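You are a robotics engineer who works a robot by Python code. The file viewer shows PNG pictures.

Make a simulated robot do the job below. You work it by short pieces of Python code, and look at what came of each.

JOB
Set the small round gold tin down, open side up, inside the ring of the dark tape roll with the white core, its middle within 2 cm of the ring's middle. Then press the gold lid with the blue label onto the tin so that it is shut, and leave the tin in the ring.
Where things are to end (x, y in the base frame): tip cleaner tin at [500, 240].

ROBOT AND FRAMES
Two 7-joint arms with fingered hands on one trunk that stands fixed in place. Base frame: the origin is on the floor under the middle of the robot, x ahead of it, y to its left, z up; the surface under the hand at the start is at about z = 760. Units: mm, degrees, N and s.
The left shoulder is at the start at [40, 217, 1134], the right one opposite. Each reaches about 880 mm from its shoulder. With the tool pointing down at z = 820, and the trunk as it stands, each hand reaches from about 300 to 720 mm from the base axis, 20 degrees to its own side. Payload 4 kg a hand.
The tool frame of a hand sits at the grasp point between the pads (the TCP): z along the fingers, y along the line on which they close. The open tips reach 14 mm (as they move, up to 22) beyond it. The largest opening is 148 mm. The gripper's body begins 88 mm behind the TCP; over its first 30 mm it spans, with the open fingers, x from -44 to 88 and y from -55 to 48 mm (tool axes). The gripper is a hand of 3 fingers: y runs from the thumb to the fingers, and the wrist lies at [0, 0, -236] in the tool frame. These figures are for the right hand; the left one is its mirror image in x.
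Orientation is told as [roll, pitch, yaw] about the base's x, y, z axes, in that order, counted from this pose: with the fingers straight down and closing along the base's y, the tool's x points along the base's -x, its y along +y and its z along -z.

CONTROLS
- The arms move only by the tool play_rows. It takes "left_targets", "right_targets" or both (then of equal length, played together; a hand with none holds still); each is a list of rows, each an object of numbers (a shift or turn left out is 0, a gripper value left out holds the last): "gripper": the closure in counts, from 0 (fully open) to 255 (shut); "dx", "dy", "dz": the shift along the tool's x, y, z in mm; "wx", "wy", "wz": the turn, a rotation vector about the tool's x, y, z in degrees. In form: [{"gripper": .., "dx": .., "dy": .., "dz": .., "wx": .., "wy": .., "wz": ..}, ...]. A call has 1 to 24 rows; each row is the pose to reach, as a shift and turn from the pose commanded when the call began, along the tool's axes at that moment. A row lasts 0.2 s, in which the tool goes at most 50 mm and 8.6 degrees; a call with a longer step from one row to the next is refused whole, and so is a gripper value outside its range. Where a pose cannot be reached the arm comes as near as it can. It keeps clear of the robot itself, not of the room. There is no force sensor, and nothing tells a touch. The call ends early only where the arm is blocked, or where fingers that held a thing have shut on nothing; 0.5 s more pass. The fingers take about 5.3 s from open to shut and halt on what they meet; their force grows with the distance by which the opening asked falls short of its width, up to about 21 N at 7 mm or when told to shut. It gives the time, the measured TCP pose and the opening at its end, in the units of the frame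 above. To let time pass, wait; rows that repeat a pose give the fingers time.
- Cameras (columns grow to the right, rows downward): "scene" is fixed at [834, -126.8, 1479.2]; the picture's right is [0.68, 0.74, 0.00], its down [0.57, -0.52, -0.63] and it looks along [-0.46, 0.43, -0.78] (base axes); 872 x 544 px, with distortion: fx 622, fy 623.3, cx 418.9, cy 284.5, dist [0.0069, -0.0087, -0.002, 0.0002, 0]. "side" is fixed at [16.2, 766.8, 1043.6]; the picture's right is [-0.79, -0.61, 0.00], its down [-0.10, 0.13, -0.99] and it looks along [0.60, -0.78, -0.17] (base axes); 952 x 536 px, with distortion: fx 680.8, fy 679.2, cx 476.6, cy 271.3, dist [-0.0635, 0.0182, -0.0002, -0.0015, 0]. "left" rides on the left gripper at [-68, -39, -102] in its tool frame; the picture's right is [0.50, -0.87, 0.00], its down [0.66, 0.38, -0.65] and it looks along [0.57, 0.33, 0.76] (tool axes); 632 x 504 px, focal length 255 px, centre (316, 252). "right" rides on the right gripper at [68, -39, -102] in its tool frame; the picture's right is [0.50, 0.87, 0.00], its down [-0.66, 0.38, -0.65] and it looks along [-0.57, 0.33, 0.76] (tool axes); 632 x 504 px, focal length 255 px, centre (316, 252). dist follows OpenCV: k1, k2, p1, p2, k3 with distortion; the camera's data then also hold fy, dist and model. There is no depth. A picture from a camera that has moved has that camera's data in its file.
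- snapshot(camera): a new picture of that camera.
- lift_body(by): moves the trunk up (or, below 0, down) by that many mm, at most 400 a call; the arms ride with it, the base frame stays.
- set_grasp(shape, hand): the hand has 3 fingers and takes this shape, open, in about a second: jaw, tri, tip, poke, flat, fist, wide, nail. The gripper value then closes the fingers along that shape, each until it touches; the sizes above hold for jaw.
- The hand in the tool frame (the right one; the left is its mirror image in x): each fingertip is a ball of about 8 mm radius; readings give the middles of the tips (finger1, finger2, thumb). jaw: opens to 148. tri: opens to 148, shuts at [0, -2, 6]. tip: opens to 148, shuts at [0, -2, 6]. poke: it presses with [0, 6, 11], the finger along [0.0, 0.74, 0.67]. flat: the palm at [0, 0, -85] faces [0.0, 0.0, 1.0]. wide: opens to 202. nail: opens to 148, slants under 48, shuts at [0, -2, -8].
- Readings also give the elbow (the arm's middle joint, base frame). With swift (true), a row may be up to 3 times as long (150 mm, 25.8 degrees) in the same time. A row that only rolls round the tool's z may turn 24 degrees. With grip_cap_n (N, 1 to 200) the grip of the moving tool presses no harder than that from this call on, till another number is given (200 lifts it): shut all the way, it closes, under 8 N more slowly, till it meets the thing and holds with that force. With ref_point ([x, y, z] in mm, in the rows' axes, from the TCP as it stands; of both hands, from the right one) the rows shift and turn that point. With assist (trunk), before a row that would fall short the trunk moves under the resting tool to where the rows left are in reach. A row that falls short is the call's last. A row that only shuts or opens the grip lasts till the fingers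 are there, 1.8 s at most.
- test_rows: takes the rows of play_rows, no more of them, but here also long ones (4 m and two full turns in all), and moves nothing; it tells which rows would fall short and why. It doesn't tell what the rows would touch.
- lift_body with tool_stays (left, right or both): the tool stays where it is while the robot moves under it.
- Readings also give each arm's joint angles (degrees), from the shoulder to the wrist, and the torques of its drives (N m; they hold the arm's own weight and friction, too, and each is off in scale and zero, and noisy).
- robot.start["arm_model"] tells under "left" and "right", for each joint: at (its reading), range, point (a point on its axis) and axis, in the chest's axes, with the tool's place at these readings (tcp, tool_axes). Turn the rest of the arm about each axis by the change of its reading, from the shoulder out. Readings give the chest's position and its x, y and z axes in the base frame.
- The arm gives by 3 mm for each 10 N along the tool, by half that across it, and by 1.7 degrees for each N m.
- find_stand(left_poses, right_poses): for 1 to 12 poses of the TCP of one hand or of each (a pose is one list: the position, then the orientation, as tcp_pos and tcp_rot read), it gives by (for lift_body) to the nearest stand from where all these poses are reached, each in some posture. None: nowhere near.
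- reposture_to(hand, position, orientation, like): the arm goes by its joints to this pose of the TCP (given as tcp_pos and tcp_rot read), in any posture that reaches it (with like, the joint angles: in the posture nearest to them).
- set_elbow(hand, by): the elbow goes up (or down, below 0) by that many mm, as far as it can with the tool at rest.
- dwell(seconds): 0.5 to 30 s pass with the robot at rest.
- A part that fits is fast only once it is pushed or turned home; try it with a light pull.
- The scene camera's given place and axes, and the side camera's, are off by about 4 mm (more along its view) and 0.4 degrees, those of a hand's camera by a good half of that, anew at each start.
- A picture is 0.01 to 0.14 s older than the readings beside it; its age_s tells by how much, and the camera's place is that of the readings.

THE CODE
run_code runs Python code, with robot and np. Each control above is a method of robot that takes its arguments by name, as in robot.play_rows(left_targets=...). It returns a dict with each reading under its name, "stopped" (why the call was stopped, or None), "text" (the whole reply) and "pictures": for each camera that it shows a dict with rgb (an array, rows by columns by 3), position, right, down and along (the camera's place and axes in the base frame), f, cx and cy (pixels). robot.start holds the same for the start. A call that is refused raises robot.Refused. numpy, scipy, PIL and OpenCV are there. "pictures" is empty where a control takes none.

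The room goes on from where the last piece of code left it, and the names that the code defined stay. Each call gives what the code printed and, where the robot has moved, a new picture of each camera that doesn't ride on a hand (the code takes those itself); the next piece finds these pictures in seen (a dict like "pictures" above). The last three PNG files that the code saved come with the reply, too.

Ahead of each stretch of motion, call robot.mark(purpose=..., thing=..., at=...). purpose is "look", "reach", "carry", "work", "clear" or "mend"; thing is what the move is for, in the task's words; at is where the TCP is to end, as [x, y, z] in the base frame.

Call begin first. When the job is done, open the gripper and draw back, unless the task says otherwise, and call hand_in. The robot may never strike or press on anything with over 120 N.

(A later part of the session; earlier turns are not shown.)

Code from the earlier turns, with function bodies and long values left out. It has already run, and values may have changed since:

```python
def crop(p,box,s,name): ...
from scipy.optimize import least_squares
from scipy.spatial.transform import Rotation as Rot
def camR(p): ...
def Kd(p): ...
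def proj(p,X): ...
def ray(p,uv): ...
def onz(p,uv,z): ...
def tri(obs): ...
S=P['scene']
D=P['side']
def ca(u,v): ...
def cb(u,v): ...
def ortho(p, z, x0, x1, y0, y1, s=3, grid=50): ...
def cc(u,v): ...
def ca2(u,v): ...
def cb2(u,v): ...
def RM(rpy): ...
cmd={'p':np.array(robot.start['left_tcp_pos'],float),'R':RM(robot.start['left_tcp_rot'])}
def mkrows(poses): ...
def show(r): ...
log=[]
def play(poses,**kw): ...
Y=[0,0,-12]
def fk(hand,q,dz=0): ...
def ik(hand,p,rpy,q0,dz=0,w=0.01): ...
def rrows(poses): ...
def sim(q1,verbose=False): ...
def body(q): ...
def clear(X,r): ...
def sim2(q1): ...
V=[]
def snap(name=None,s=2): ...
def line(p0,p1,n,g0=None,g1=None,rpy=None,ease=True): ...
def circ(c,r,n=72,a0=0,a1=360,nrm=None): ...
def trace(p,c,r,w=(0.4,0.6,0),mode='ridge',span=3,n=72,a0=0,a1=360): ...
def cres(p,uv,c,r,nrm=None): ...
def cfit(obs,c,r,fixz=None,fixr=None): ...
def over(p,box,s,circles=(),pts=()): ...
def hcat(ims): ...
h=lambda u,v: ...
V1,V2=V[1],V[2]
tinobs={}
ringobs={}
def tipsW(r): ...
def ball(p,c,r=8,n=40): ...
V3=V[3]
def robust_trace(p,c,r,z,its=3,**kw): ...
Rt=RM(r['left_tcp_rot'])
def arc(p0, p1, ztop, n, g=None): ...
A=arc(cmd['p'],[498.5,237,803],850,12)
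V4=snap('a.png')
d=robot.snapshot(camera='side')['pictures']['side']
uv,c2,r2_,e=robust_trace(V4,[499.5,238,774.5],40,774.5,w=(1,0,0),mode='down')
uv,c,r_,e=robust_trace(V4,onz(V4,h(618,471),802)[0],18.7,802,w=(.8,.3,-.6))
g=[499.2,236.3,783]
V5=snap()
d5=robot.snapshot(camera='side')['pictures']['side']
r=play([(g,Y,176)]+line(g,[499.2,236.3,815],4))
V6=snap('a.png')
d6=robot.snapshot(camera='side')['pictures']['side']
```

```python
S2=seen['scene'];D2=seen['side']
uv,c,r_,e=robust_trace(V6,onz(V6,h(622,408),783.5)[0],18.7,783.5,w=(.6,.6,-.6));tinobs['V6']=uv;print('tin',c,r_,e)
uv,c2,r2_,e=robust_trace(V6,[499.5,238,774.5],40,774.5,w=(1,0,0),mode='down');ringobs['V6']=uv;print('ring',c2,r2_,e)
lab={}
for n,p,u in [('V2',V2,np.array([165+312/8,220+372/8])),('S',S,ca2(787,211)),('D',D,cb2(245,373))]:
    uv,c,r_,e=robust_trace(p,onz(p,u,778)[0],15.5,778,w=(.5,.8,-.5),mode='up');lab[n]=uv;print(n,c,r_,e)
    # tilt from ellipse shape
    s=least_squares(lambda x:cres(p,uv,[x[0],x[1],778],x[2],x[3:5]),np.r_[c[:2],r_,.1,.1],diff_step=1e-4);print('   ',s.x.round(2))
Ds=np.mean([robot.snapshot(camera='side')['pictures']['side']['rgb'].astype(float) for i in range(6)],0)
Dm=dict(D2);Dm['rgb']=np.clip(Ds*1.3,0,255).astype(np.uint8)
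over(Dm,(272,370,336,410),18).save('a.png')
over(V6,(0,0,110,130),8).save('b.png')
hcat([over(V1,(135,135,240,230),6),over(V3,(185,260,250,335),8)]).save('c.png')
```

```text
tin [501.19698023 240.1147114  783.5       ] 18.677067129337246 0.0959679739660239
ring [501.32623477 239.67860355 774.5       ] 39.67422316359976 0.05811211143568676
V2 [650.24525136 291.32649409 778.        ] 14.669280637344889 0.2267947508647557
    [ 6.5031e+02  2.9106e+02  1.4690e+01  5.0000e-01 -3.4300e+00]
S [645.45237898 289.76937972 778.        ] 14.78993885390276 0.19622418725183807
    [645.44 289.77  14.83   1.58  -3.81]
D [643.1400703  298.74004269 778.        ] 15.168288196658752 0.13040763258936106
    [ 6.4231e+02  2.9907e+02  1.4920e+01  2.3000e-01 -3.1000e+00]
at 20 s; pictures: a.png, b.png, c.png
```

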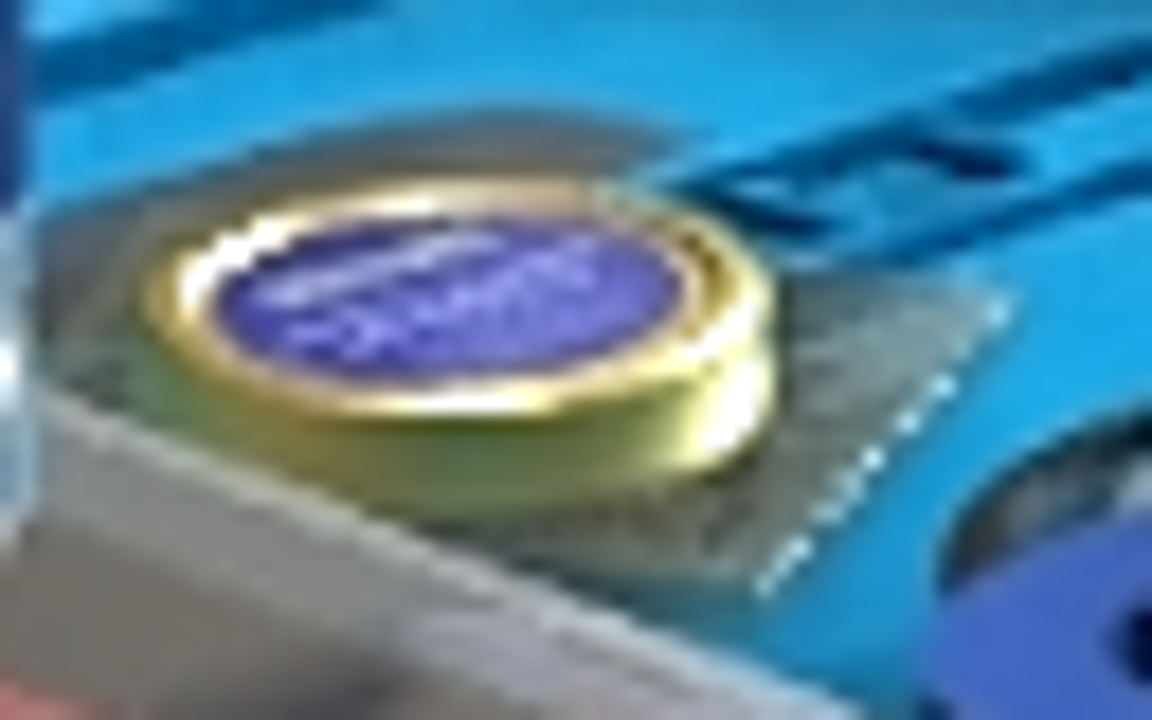

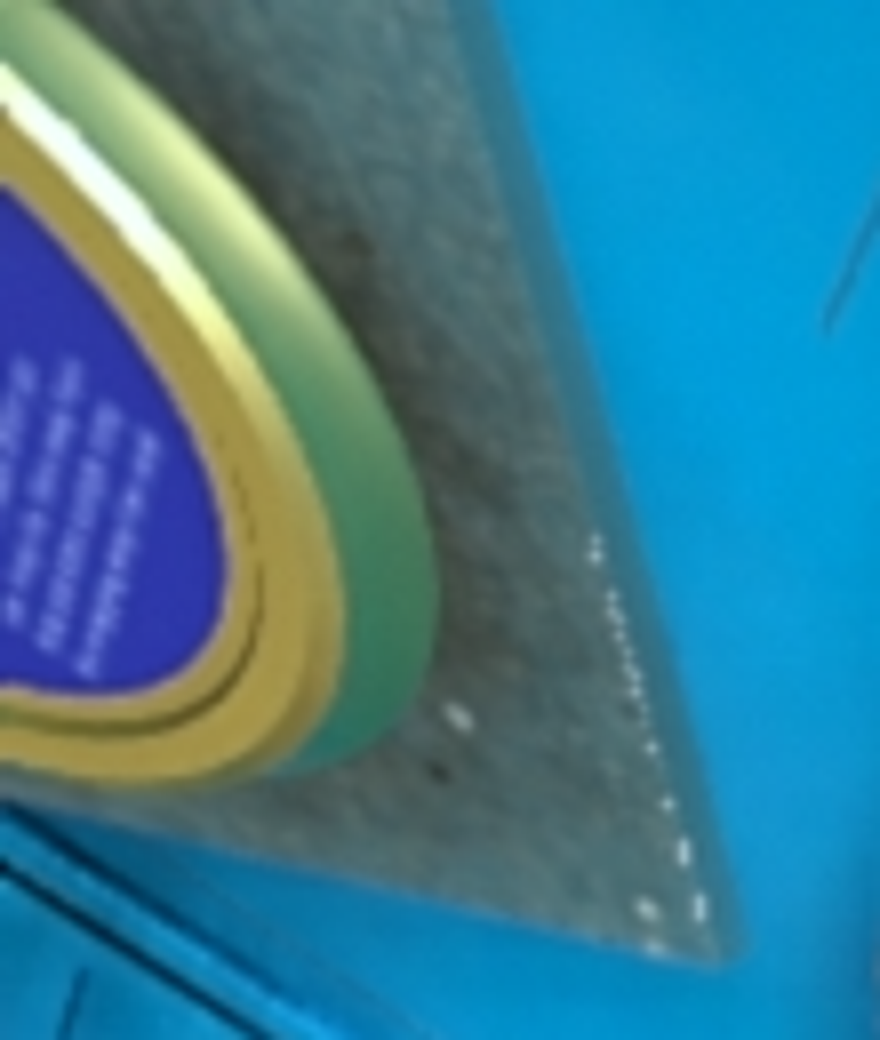

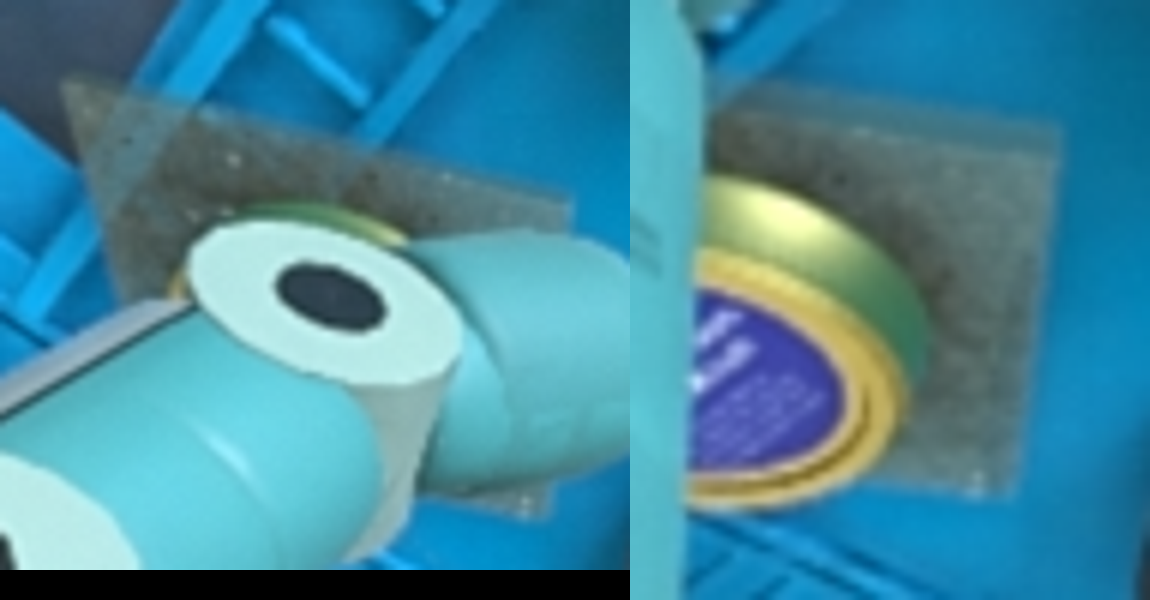

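```python
def tilt(nx,ny,yaw=-12): return list((Rot.from_rotvec([nx,ny,0],degrees=True)*Rot.from_euler('z',yaw,degrees=True)).as_euler('xyz',degrees=True))
def withrot(A,r0,r1):
    n=len(A);return [(a[0],list(np.array(r0)+(np.array(r1)-np.array(r0))*(i+1)/n),a[2]) for i,a in enumerate(A)]
YL=tilt(.5,-3.4);nL=-RM(YL)[:,2];print(YL,nL)
gL=np.array([649.3,288.5,785.])
robot.mark(purpose='reach',thing='gold lid with the blue label',at=[float(v) for v in gL])
A=withrot(arc(cmd['p'],gL+nL*22,840,10,g=[166,158]+[158]*8),Y,YL)
print(robot.test_rows(left_targets=mkrows(A))['text'])
r=play(A)
V7=snap('a.png')
d7=robot.snapshot(camera='side')['pictures']['side']
over(d7,(250,320,350,410),10).save('b.png')
over(V7,(230,140,390,280),7).save('c.png')
```

```text
[np.float64(1.1972355200019718), np.float64(-3.221511747927215), np.float64(-12.033667968269366)] [-0.05930562 -0.00872141  0.99820177]
every row is in reach
left fingertips at the last pose, as now bent (base frame): [[678.0, 298.0, 803.0], [625.0, 309.0, 800.0], [642.0, 258.0, 800.0]]
cmd [648.  288.3 807. ]
stopped None
time 23.0
left_tcp_pos [648.9, 286.3, 810.7]
left_tcp_rot [1.3, -3.5, -12.1]
left_finger_gap 54.8
left_fingertips [[-28.0, 14.1, 4.8], [30.5, 18.6, 5.9], [0.0, -35.9, 5.2]]
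left_joint angles [78.1, 29.6, -81.0, 54.5, -133.1, 100.2, -108.6]
left_joint torques [15.19, 3.52, 5.13, -0.96, -0.45, -0.8, 0.13]
left_elbow [366.1, 373.6, 1070.3]
chest position [4.7, 0.2, 1134.7]
at 24 s; pictures: scene, side, a.png, b.png, c.png
```

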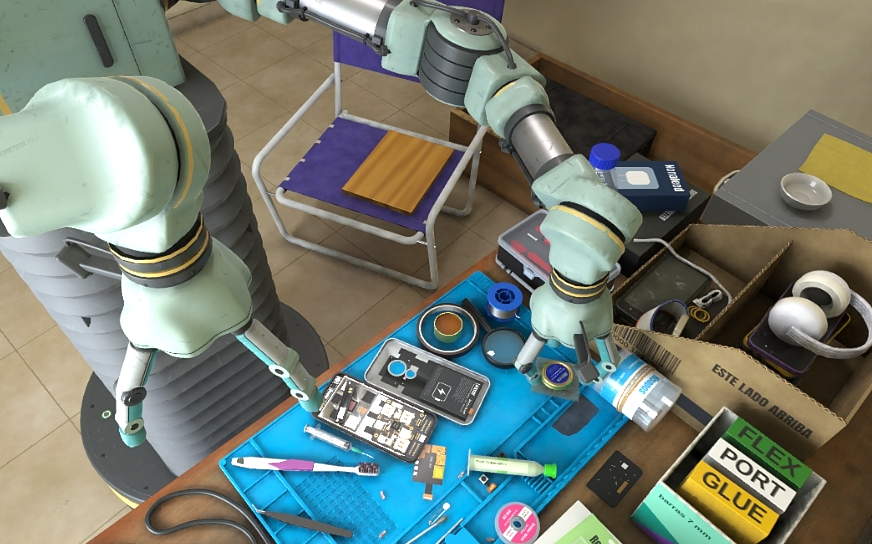

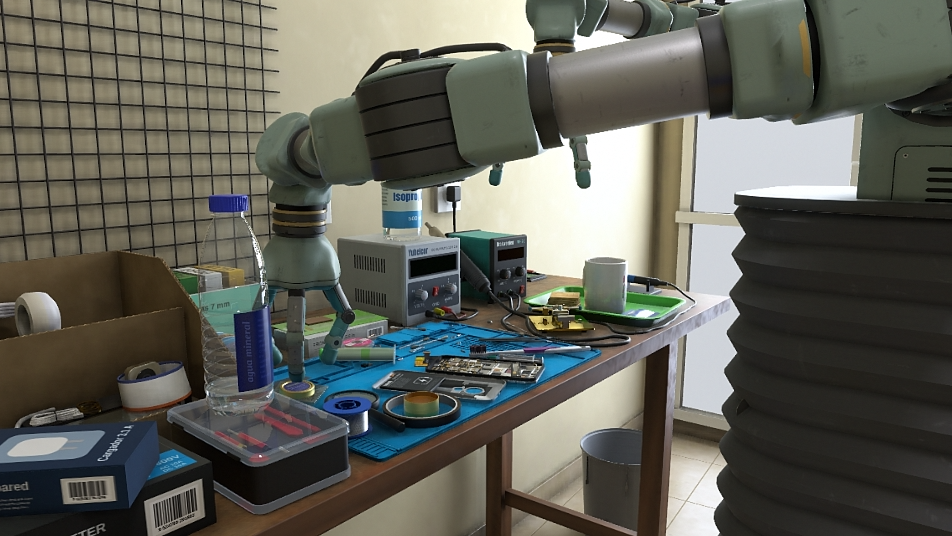

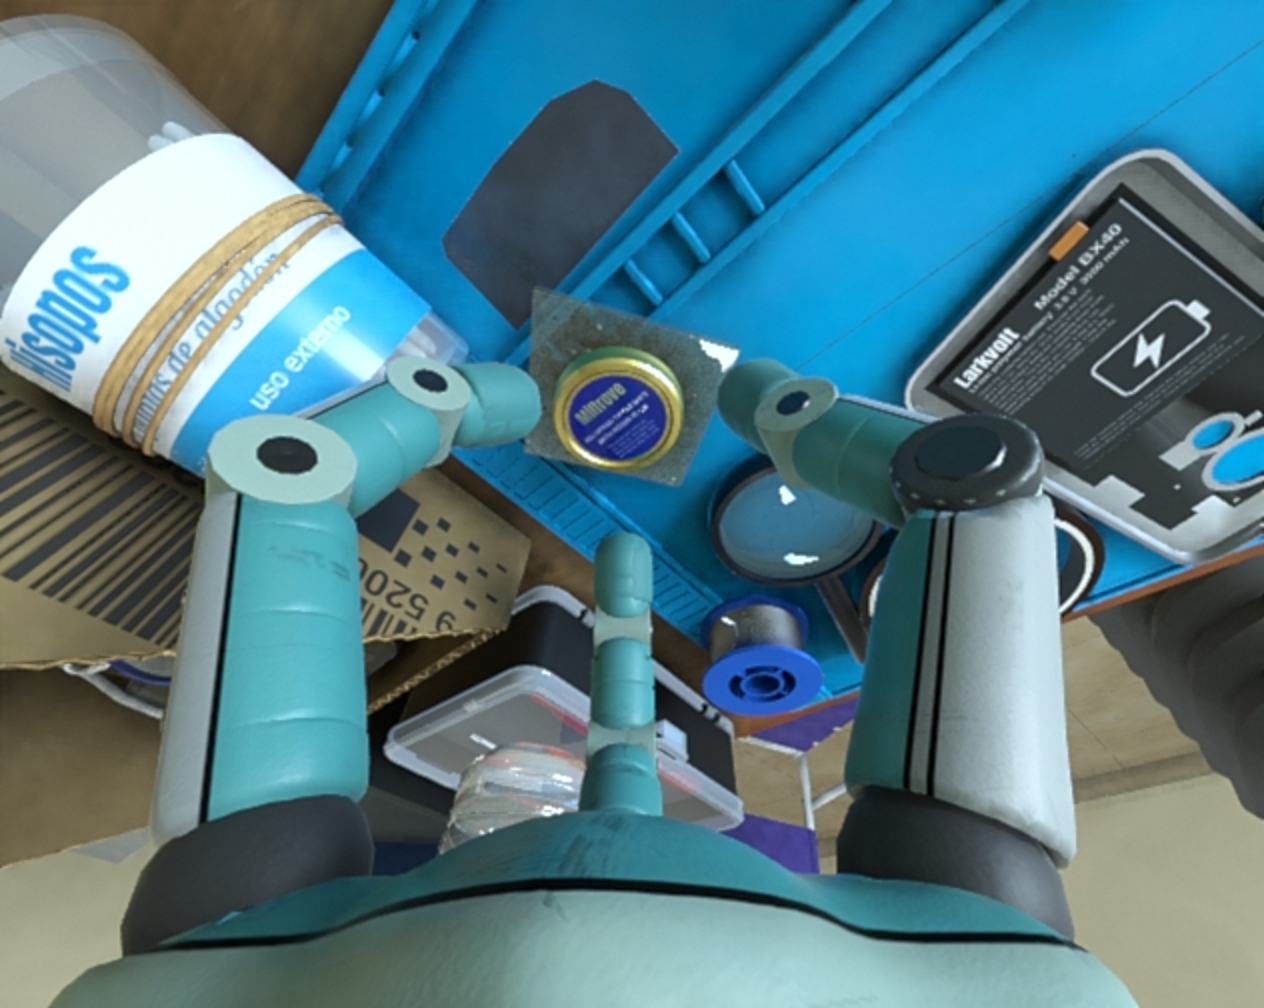

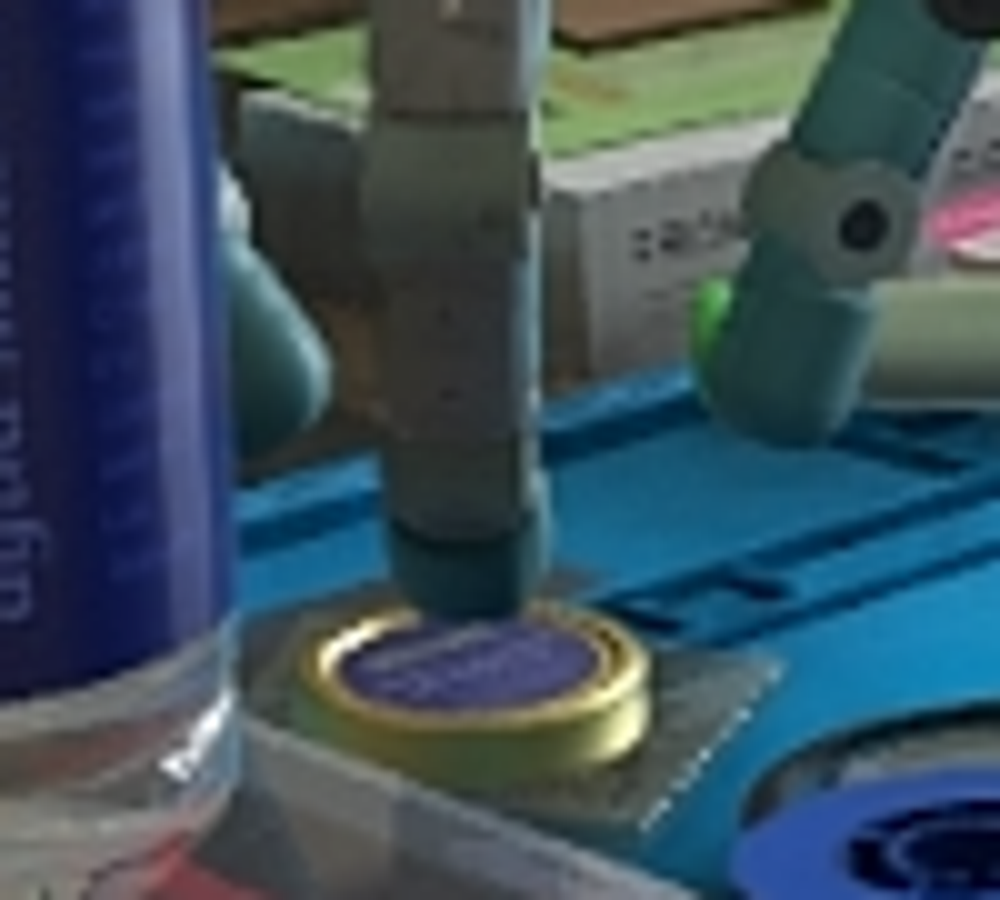

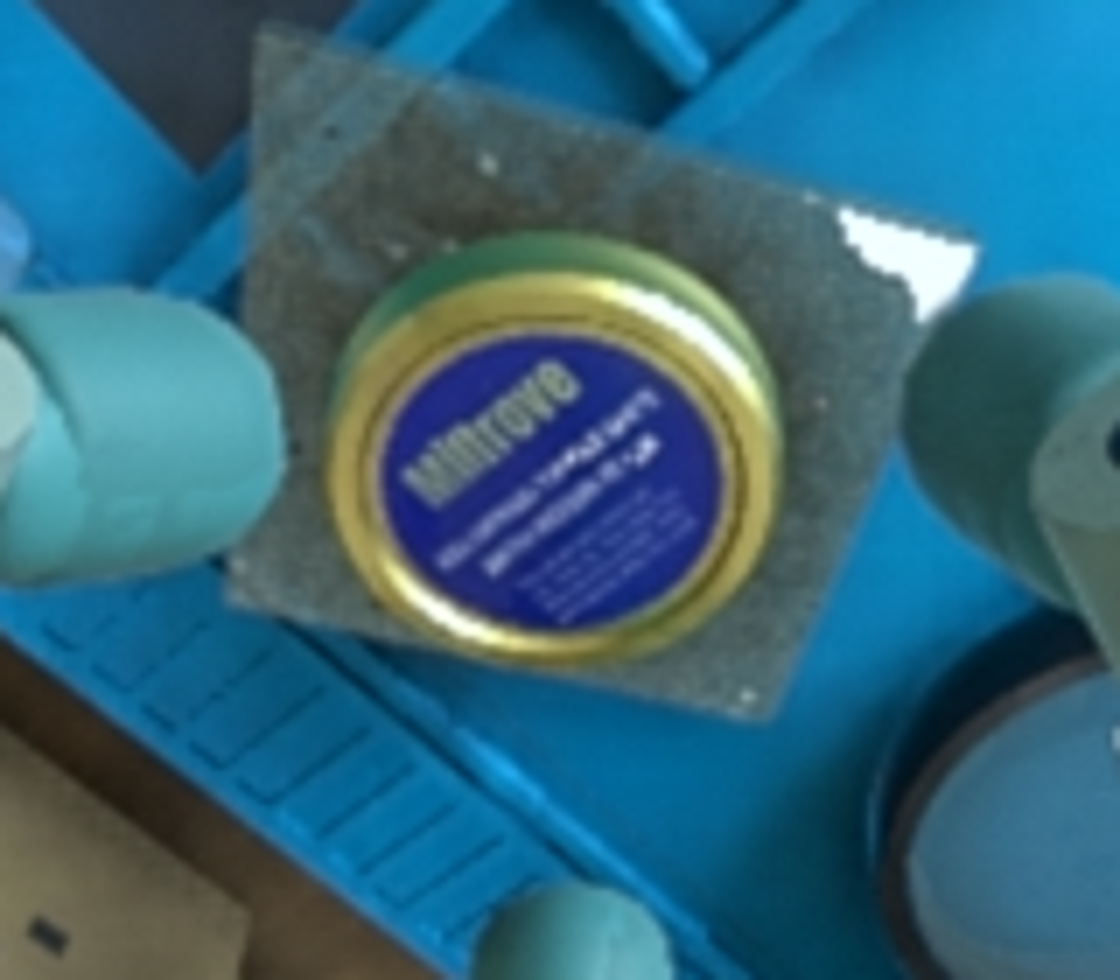

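```python
S3=seen['scene']
hcat([over(S,(560,310,700,450),5),over(S3,(560,310,700,450),5)]).save('a.png')
# jar model overlay: cylinder along x
def cylx(x,y,z,r): 
    a=np.linspace(0,2*np.pi,50);return np.c_[np.full(50,x),y+r*np.cos(a),z+r*np.sin(a)]
# tangent planes from silhouettes
def yz(p,uv):
    r=ray(p,uv)[0];return p['position'][1:],r[1:]/np.linalg.norm(r[1:])
lines=[yz(S,(650,366)),yz(S,(615,408)),yz(V7,h(380,258)),yz(V7,h(180,462)),yz(V7,h(50,378)),yz(V2,h(100,377)),yz(V2,h(70,625)),yz(V1,h(170,282)),yz(V1,h(40,435))]
def f(x): return [abs(d[0]*(x[1]-o[1])-d[1]*(x[0]-o[0]))-x[2] for o,d in lines]
s=least_squares(f,[335,795,35]);print(s.x,s.fun.round(1));jy,jz,jr=s.x
C=[cylx(x,jy,jz,jr) for x in (690,770)]
hcat([over(S,(560,310,700,450),5,C),over(V1,(0,70,200,300),3,C)]).save('b.png')
print('cardboard corner',tri([(V7,h(530,540)),(V6,h(70,357))]),tri([(V7,h(508,628)),(S,(581,319))]),tri([(V7,h(530,540)),(S,ca(880,383))]))
uv,c,r_,e=robust_trace(V7,onz(V7,h(618,418),779)[0],14.8,779,w=(.5,.8,-.5),mode='up');lab['V7']=uv;print(c,r_,e)
s=least_squares(lambda x:cres(V7,uv,[x[0],x[1],779],x[2],x[3:5]),np.r_[c[:2],r_,.1,.1],diff_step=1e-4);print('   ',s.x.round(2))
lab['V6']=trace(V6,[650.5,290,779],14.7,w=(.5,.8,-.5),mode='up',span=5,n=200);lab['V6']=lab['V6'][lab['V6'][:,0]>3]
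s=least_squares(lambda x:np.concatenate([cres(p,lab[n],x[:3],x[3],x[4:6]) for n,p in (('V2',V2),('V6',V6),('V7',V7))]),np.r_[c,r_,.1,-3],diff_step=1e-5,loss='soft_l1',f_scale=.3);print('joint',s.x.round(2),np.median(abs(s.fun)))
print(V7['position']-RM(YL)@[-66.7,-39.3,-103.3])
```

```text
[332.3559763  798.54755629  33.70800921] [-1.2  1.3 -1.7  0.9  0.1  1.6  0.3 -1.3 -0.1]
cardboard corner (array([627.82354851, 368.62412071, 760.12304562]), [array([-0.5,  1.1]), array([ 0.8, -1.4])]) (array([622.94454987, 366.1986636 , 802.92228535]), [array([5.4, 0.1]), array([2.9, 0.1])]) (array([615.07818748, 384.91408232, 736.12184579]), [array([ 3.7, -0.3]), array([ 2.5, -0.2])])
[652.58969471 292.59090407 779.        ] 14.736212427664974 0.18733595611898618
    [652.63 292.52  14.72   2.11  -2.48]
joint [ 6.5132e+02  2.9393e+02  7.7609e+02  1.5140e+01 -2.3700e+00  7.1000e-01] 0.26766396632997247
[650.74167013 286.12261426 809.75730287]
at 24 s; pictures: a.png, b.png
```

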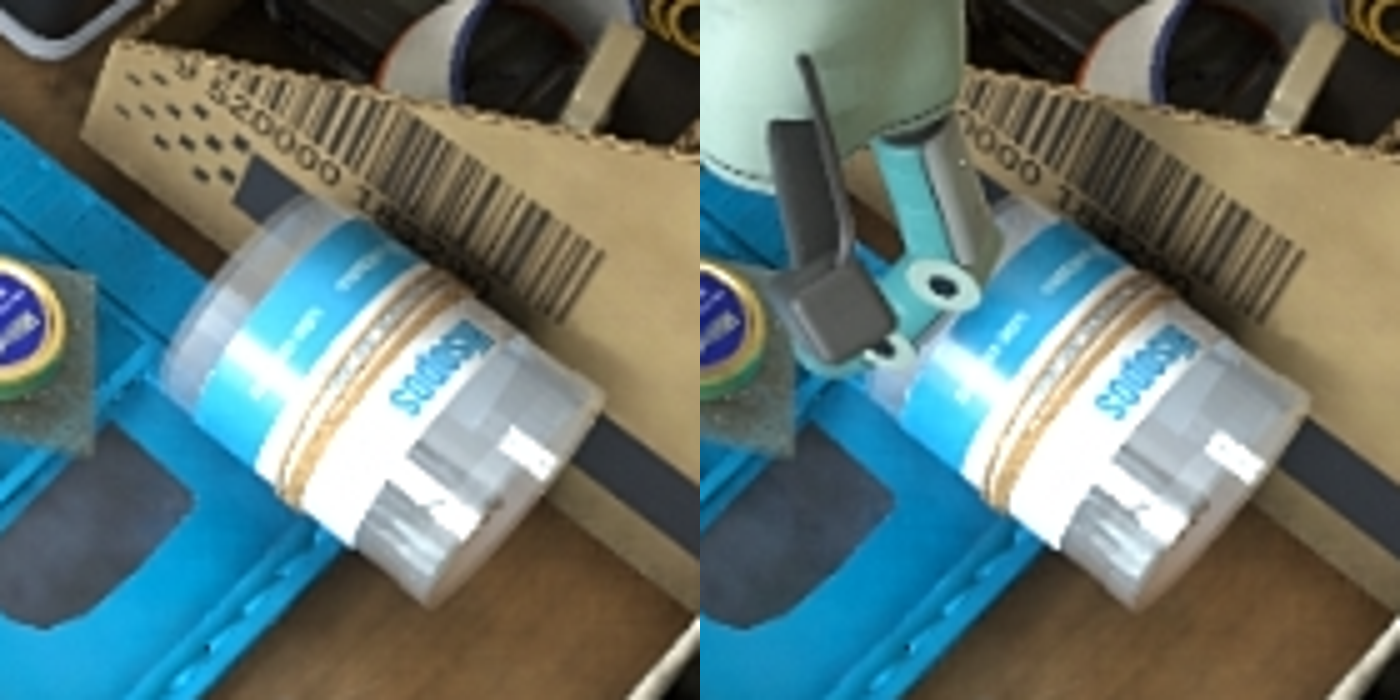

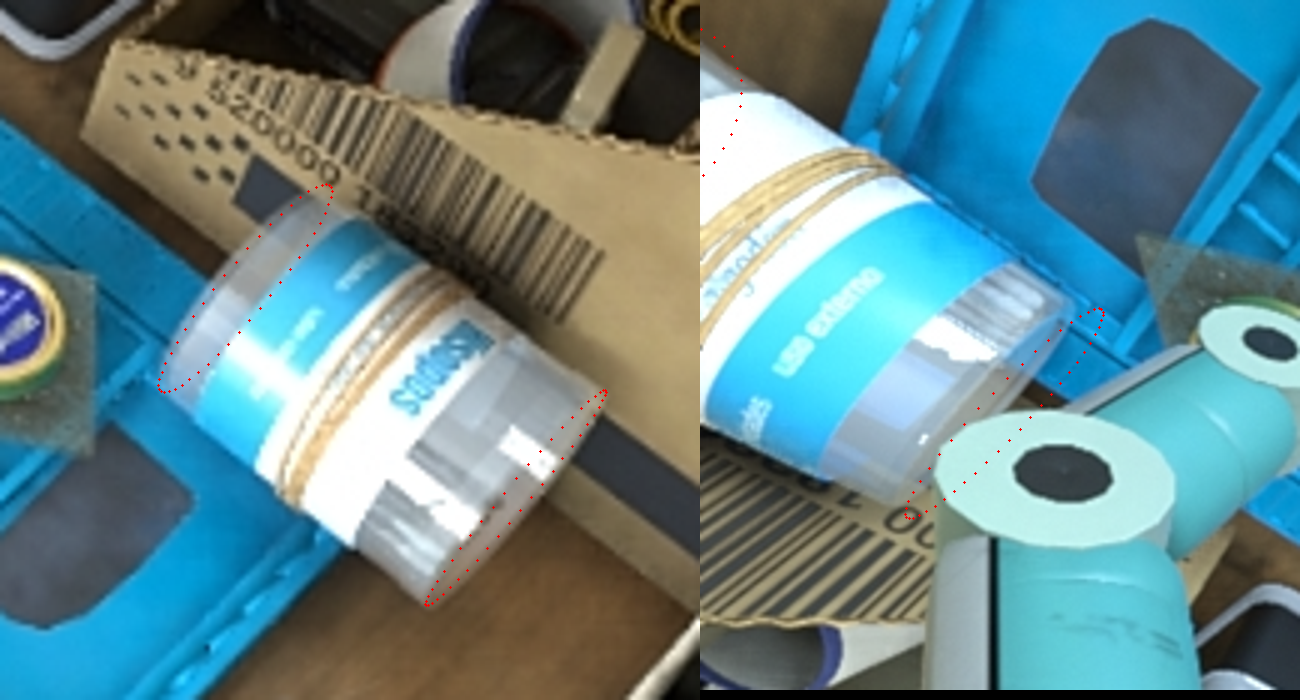

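```python
views={'V1':V1,'V2':V2,'V3':V3,'V4':V4,'V5':V5,'V6':V6,'V7':V7}
reads={f'V{i+1}':log[i][1] for i in range(7)}
offs=np.array([RM(reads[k]['left_tcp_rot']).T@(views[k]['position']-reads[k]['left_tcp_pos']) for k in views]);print(offs.round(1),offs.mean(0));off=offs.mean(0)
def c7(u,v): return np.array([230+(u+.5)/7-.5,140+(v+.5)/7-.5])
ptobs={'pad1':{'V7':c7(770,721),'V6':np.array([722,966])/8-.44,'V4':h(135,241),'V2':np.array([165+607/8,220+521/8])-.44,'V1':np.array([135+547/6,135+521/6])-.42,'V3':np.array([185+(1013-630)/8,260+498/8])-.44,'S':ca2(611,63),'D':np.array([272+757/18,370+595/18])-.47},
'pad2':{'V7':c7(981,245),'V2':np.array([165+660/8,220+173/8])-.44,'V1':np.array([135+570/6,135+205/6])-.42,'V3':np.array([185+(1060-630)/8,260+157/8])-.44,'S':ca2(553,358),'D':np.array([272+1015/18,370+290/18])-.47},
'pad3':{'V7':c7(257,30),'V1':np.array([135+62/6,135+83/6])-.42,'S':ca2(975,455)},
'pad4':{'V7':c7(226,602),'S':ca2(986,137)},
'spool':{'V7':h(762,684),'V1':h(545,597),'S':ca(524,181),'D':cb(486,374)},
'orange':{'V7':h(1068,241),'V1':h(659,259),'V2':h(702,418),'S':ca(353,756),'D':cb(712,228)},
'film':{'V7':h(679,150),'V1':h(373,199),'S':ca2(737,686)}}
uvD=robust_trace(D,onz(D,cb(865,376),771)[0],39.6,771,w=(1,0,0),mode='down')[0];ringobs['D']=uvD
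ringobs['V5']=robust_trace(V5,[500.5,239,774.5],39.6,774.5,w=(1,0,0),mode='down')[0]
uvS=robust_trace(S3,onz(S3,(448,324),783)[0],18.7,783,w=(.6,.6,-.3))[0]
cobs={'tin0':({k:tinobs[k] for k in ('V1','V2','S')},[642,184,783.5,18.7]),'tin1':({'V6':tinobs['V6'],'S':uvS},[501,240,783.5,18.7]),'ring':(ringobs,[500,239,774.5,39.7]),'lab':(lab,[651,291,779,14.8])}
pn=list(ptobs);vn=list(views)
allc=dict(views,S=S,D=D)
P0=np.array([tri([(allc[k],u) for k,u in ptobs[n].items()])[0] for n in pn])
def adj(p,dp,dr):
    q={k:v for k,v in p.items()};M=camR(p)@Rot.from_rotvec(dr,degrees=True).as_matrix().T
    q['position']=p['position']+dp;q['right'],q['down'],q['along']=M;return q
def cams(x):
    C={'S':adj(S,x[0:3],x[3:6]),'D':adj(D,x[6:9],x[9:12])};T={}
    for i,k in enumerate(vn):
        Rt=RM(reads[k]['left_tcp_rot']);e=x[18+6*i:24+6*i];m=-.5*Rt@(offs[i]-off)
        C[k]=adj(views[k],m+Rt@x[12:15]+e[:3],Rt@x[15:18]+e[3:]);T[k]=np.array(reads[k]['left_tcp_pos'])-m+e[:3]
    return C,T
n0=18+6*len(vn)
# fingertip observations (ball centres): side camera and hand camera
tipobs=[('D','V2',1,np.array([320+393/8,300+(407-53)/8])-.44),('D','V2',2,np.array([320+583/8,300+(303-49)/8])-.44),
('D','V7',1,np.array([250+470/10,320+(620-72)/10])-.45),('D','V7',2,np.array([250+778/10,320+(447-68)/10])-.45),
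('D','V6',1,np.array([370+(987-660)/6,340+(306-46)/6])-.42),('D','V6',2,np.array([370+(1105-660)/6,340+(209-43)/6])-.42),
('V2','V2',0,np.array([180+343/5,160+198/5])-.4),('V2','V2',2,np.array([180+974/5,160+193/5])-.4),('V2','V2',1,np.array([180+656/5,160+586/5])-.4),
('V7','V7',2,c7(1024,395)),('V7','V7',1,c7(573,975))]
def F(x):
    C,T=cams(x);R=[x[0:3]/4,x[3:6]/.4,x[6:9]/4,x[9:12]/.4,x[12:15]/2,x[15:18]/.25]
    for i in range(len(vn)): R+= [x[18+6*i:21+6*i]/.55,x[21+6*i:24+6*i]/.08]
    for j,n in enumerate(pn):
        X=P0[j]+x[n0+3*j:n0+3*j+3]
        for k,u in ptobs[n].items(): R.append((proj(C[k],X)[0]-u)/.6)
    m=n0+3*len(pn)
    for j,(n,(ob,c0)) in enumerate(cobs.items()):
        c=np.array(c0)+x[m+4*j:m+4*j+4]
        for k,u in ob.items():
            u=u[::max(1,len(u)//18)];R.append(cres(C[k],u,c[:3],c[3],x[-2:] if n=='lab' else None)/.4)
    R.append((x[m+2:m+4]-x[m+6:m+8])/[.1,.02])
    for ck,vk,f,u in tipobs:
        X=T[vk]+RM(reads[vk]['left_tcp_rot'])@reads[vk]['left_fingertips'][f];R.append((proj(C[ck],X)[0]-u)/(.7 if ck=='D' else 1.5))
    return np.concatenate(R)
x0=np.zeros(n0+3*len(pn)+16+2);x0[-2:]=[.5,-3]
def jac(x):
    f0=F(x);return np.array([(F(x+np.eye(len(x))[i]*1e-2)-f0)/1e-2 for i in range(len(x))]).T
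s=least_squares(F,x0,jac=jac,loss='soft_l1',max_nfev=12);x=s.x;xba=x
np.set_printoptions(suppress=True)
print('rms',np.sqrt(np.mean(s.fun**2)),x[:18].round(2));C,T=cams(x)
for i,k in enumerate(vn): print(k,T[k].round(1),(T[k]-log[i][0]).round(1))
for j,n in enumerate(pn): print(n,(P0[j]+x[n0+3*j:n0+3*j+3]).round(1))
m=n0+3*len(pn)
for j,(n,(ob,c0)) in enumerate(cobs.items()): print(n,(np.array(c0)+x[m+4*j:m+4*j+4]).round(2))
print('tilt',x[-2:],s.fun[-22:].round(1))
cl=np.array(cobs['lab'][1])+x[m+12:m+16];tl=x[-2:];nn=Rot.from_rotvec([*tl,0],degrees=True).apply([0,0,1])
CC=[circ(cl[:3]-nn*.8,20.3,40,nrm=tl),circ(cl[:3]-nn*8,20.3,40,nrm=tl)]
over(C['V7'],(260,160,360,250),10,CC).save('a.png')
hcat([over(C['V6'],(0,0,80,110),7,CC),over(C['V2'],(165,220,260,300),8,CC)]).save('b.png')
```

```text
[[ -67.4  -40.1 -104.4]
 [ -66.4  -39.9 -102.4]
 [ -66.7  -37.6 -102.8]
 [ -65.4  -37.6 -102.7]
 [ -66.7  -39.7 -103.7]
 [ -66.5  -38.9 -102.8]
 [ -69.   -38.9 -102. ]] [ -66.88433646  -38.93372363 -102.94373145]
rms 0.9165611246653823 [ 0.02  0.06 -0.09  0.14 -0.29 -0.17  0.12 -0.02  0.06 -0.01 -0.26 -0.1
  0.44 -0.78 -0.41  0.1  -0.01  0.26]
V1 [599.  198.1 864.8] [-1.   0.1 -0.2]
V2 [639.3 181.7 822.4] [-0.7 -0.3  0.4]
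V3 [641.6 182.2 785. ] [ 0.3 -0.3  1.5]
V4 [498.3 237.  804.1] [-0.2  0.   1.1]
V5 [500.5 235.9 784.5] [ 1.3 -0.4  1.5]
V6 [500.6 236.3 816.3] [ 1.4 -0.   1.3]
V7 [649.6 286.  809.9] [ 1.6 -2.3  3. ]
pad1 [612.8 298.7 767.3]
pad2 [639.8 253.6 767.4]
pad3 [692.1 280.1 779.3]
pad4 [623.8 412.2 639.4]
spool [522.8 326.7 791.1]
orange [608.  174.1 765.7]
film [689.8 235.1 765.1]
tin0 [641.68 184.16 783.59  18.76]
tin1 [500.14 239.25 783.59  18.76]
ring [499.49 238.47 774.08  39.85]
lab [650.35 292.18 777.9   14.95]
tilt [ 0.35132373 -3.27892226] [ 2.5 -0.5  1.5  0.8  0.  -0.4 -0.5  0.5  2.6 -2.2  0.9 -1.9  3.1 -0.3
  1.7 -0.1  1.4 -1.5  1.9  1.   1.1 -2.1]
at 24 s; pictures: a.png, b.png
```

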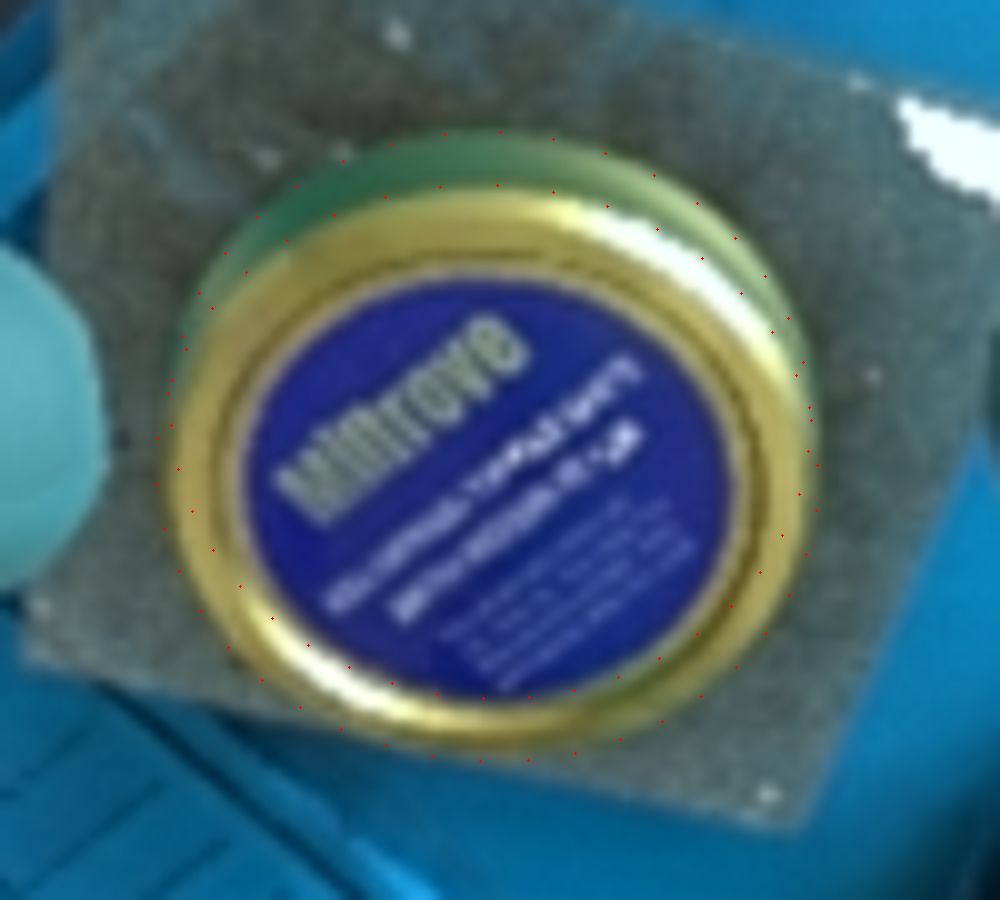

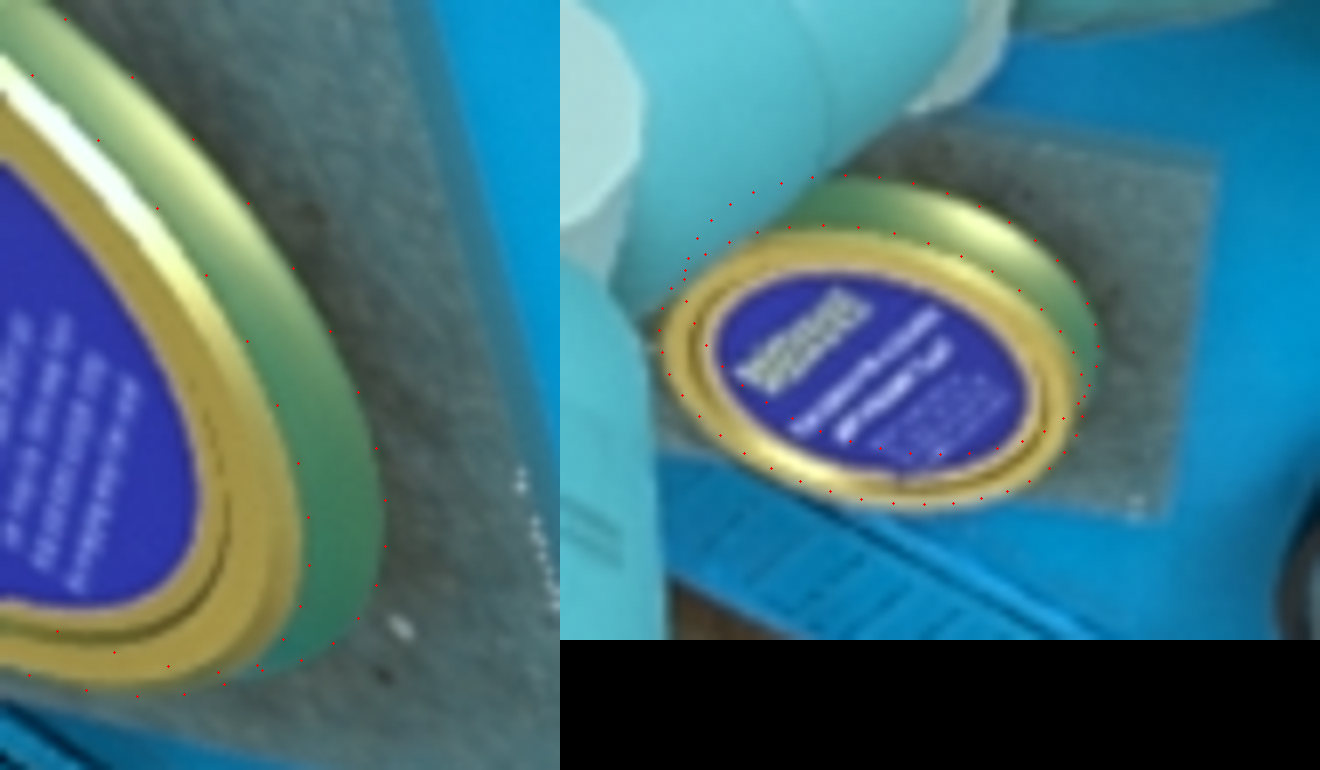

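```python
YL2=tilt(.4,-3.3,-48);nL=-RM(YL2)[:,2];gL=np.array([649.3,291,782.])
robot.mark(purpose='mend',thing='gold lid with the blue label',at=[float(v) for v in gL+nL*14])
mix=lambda s:list(np.array(YL)*(1-s)+np.array(YL2)*s)
A=[([647,286.5,812],mix(.12),160),([647,286.5,813],mix(.34),165),([647.5,287.5,812],mix(.56),165),([648,289,809],mix(.78),165),(gL+nL*22,YL2,165),(gL+nL*17,YL2,165),(gL+nL*14,YL2,165)]
t=robot.test_rows(left_targets=mkrows(A+[(gL,YL2,None),([499,237,820],[0,0,-48],None),([499,237,785],[0,0,-48],None)]))['text'];print(t)
if 'every row' in t:
    r=play(A)
    V8=snap('a.png')
    d8=robot.snapshot(camera='side')['pictures']['side']
    over(d8,(250,320,350,410),10).save('b.png')
    over(V8,(230,150,390,290),7).save('c.png')
```

```text
every row is in reach
left fingertips at the last pose, as now bent (base frame): [[532.0, 224.0, 779.0], [492.0, 272.0, 779.0], [472.0, 213.0, 779.0]]
cmd [648.5 290.9 796. ]
stopped None
time 26.2
left_tcp_pos [649.1, 291.8, 796.1]
left_tcp_rot [2.6, -1.9, -48.0]
left_finger_gap 51.8
left_fingertips [[-29.0, 16.9, 5.9], [29.4, 17.1, 5.6], [-0.3, -34.2, 6.4]]
left_joint angles [78.3, 29.6, -84.5, 53.1, -129.0, 96.7, -143.5]
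left_joint torques [16.89, 1.3, 6.91, 1.02, 0.15, -0.12, -0.03]
left_elbow [367.8, 370.4, 1072.3]
chest position [6.4, 0.1, 1132.1]
at 26 s; pictures: scene, side, a.png, b.png, c.png
```

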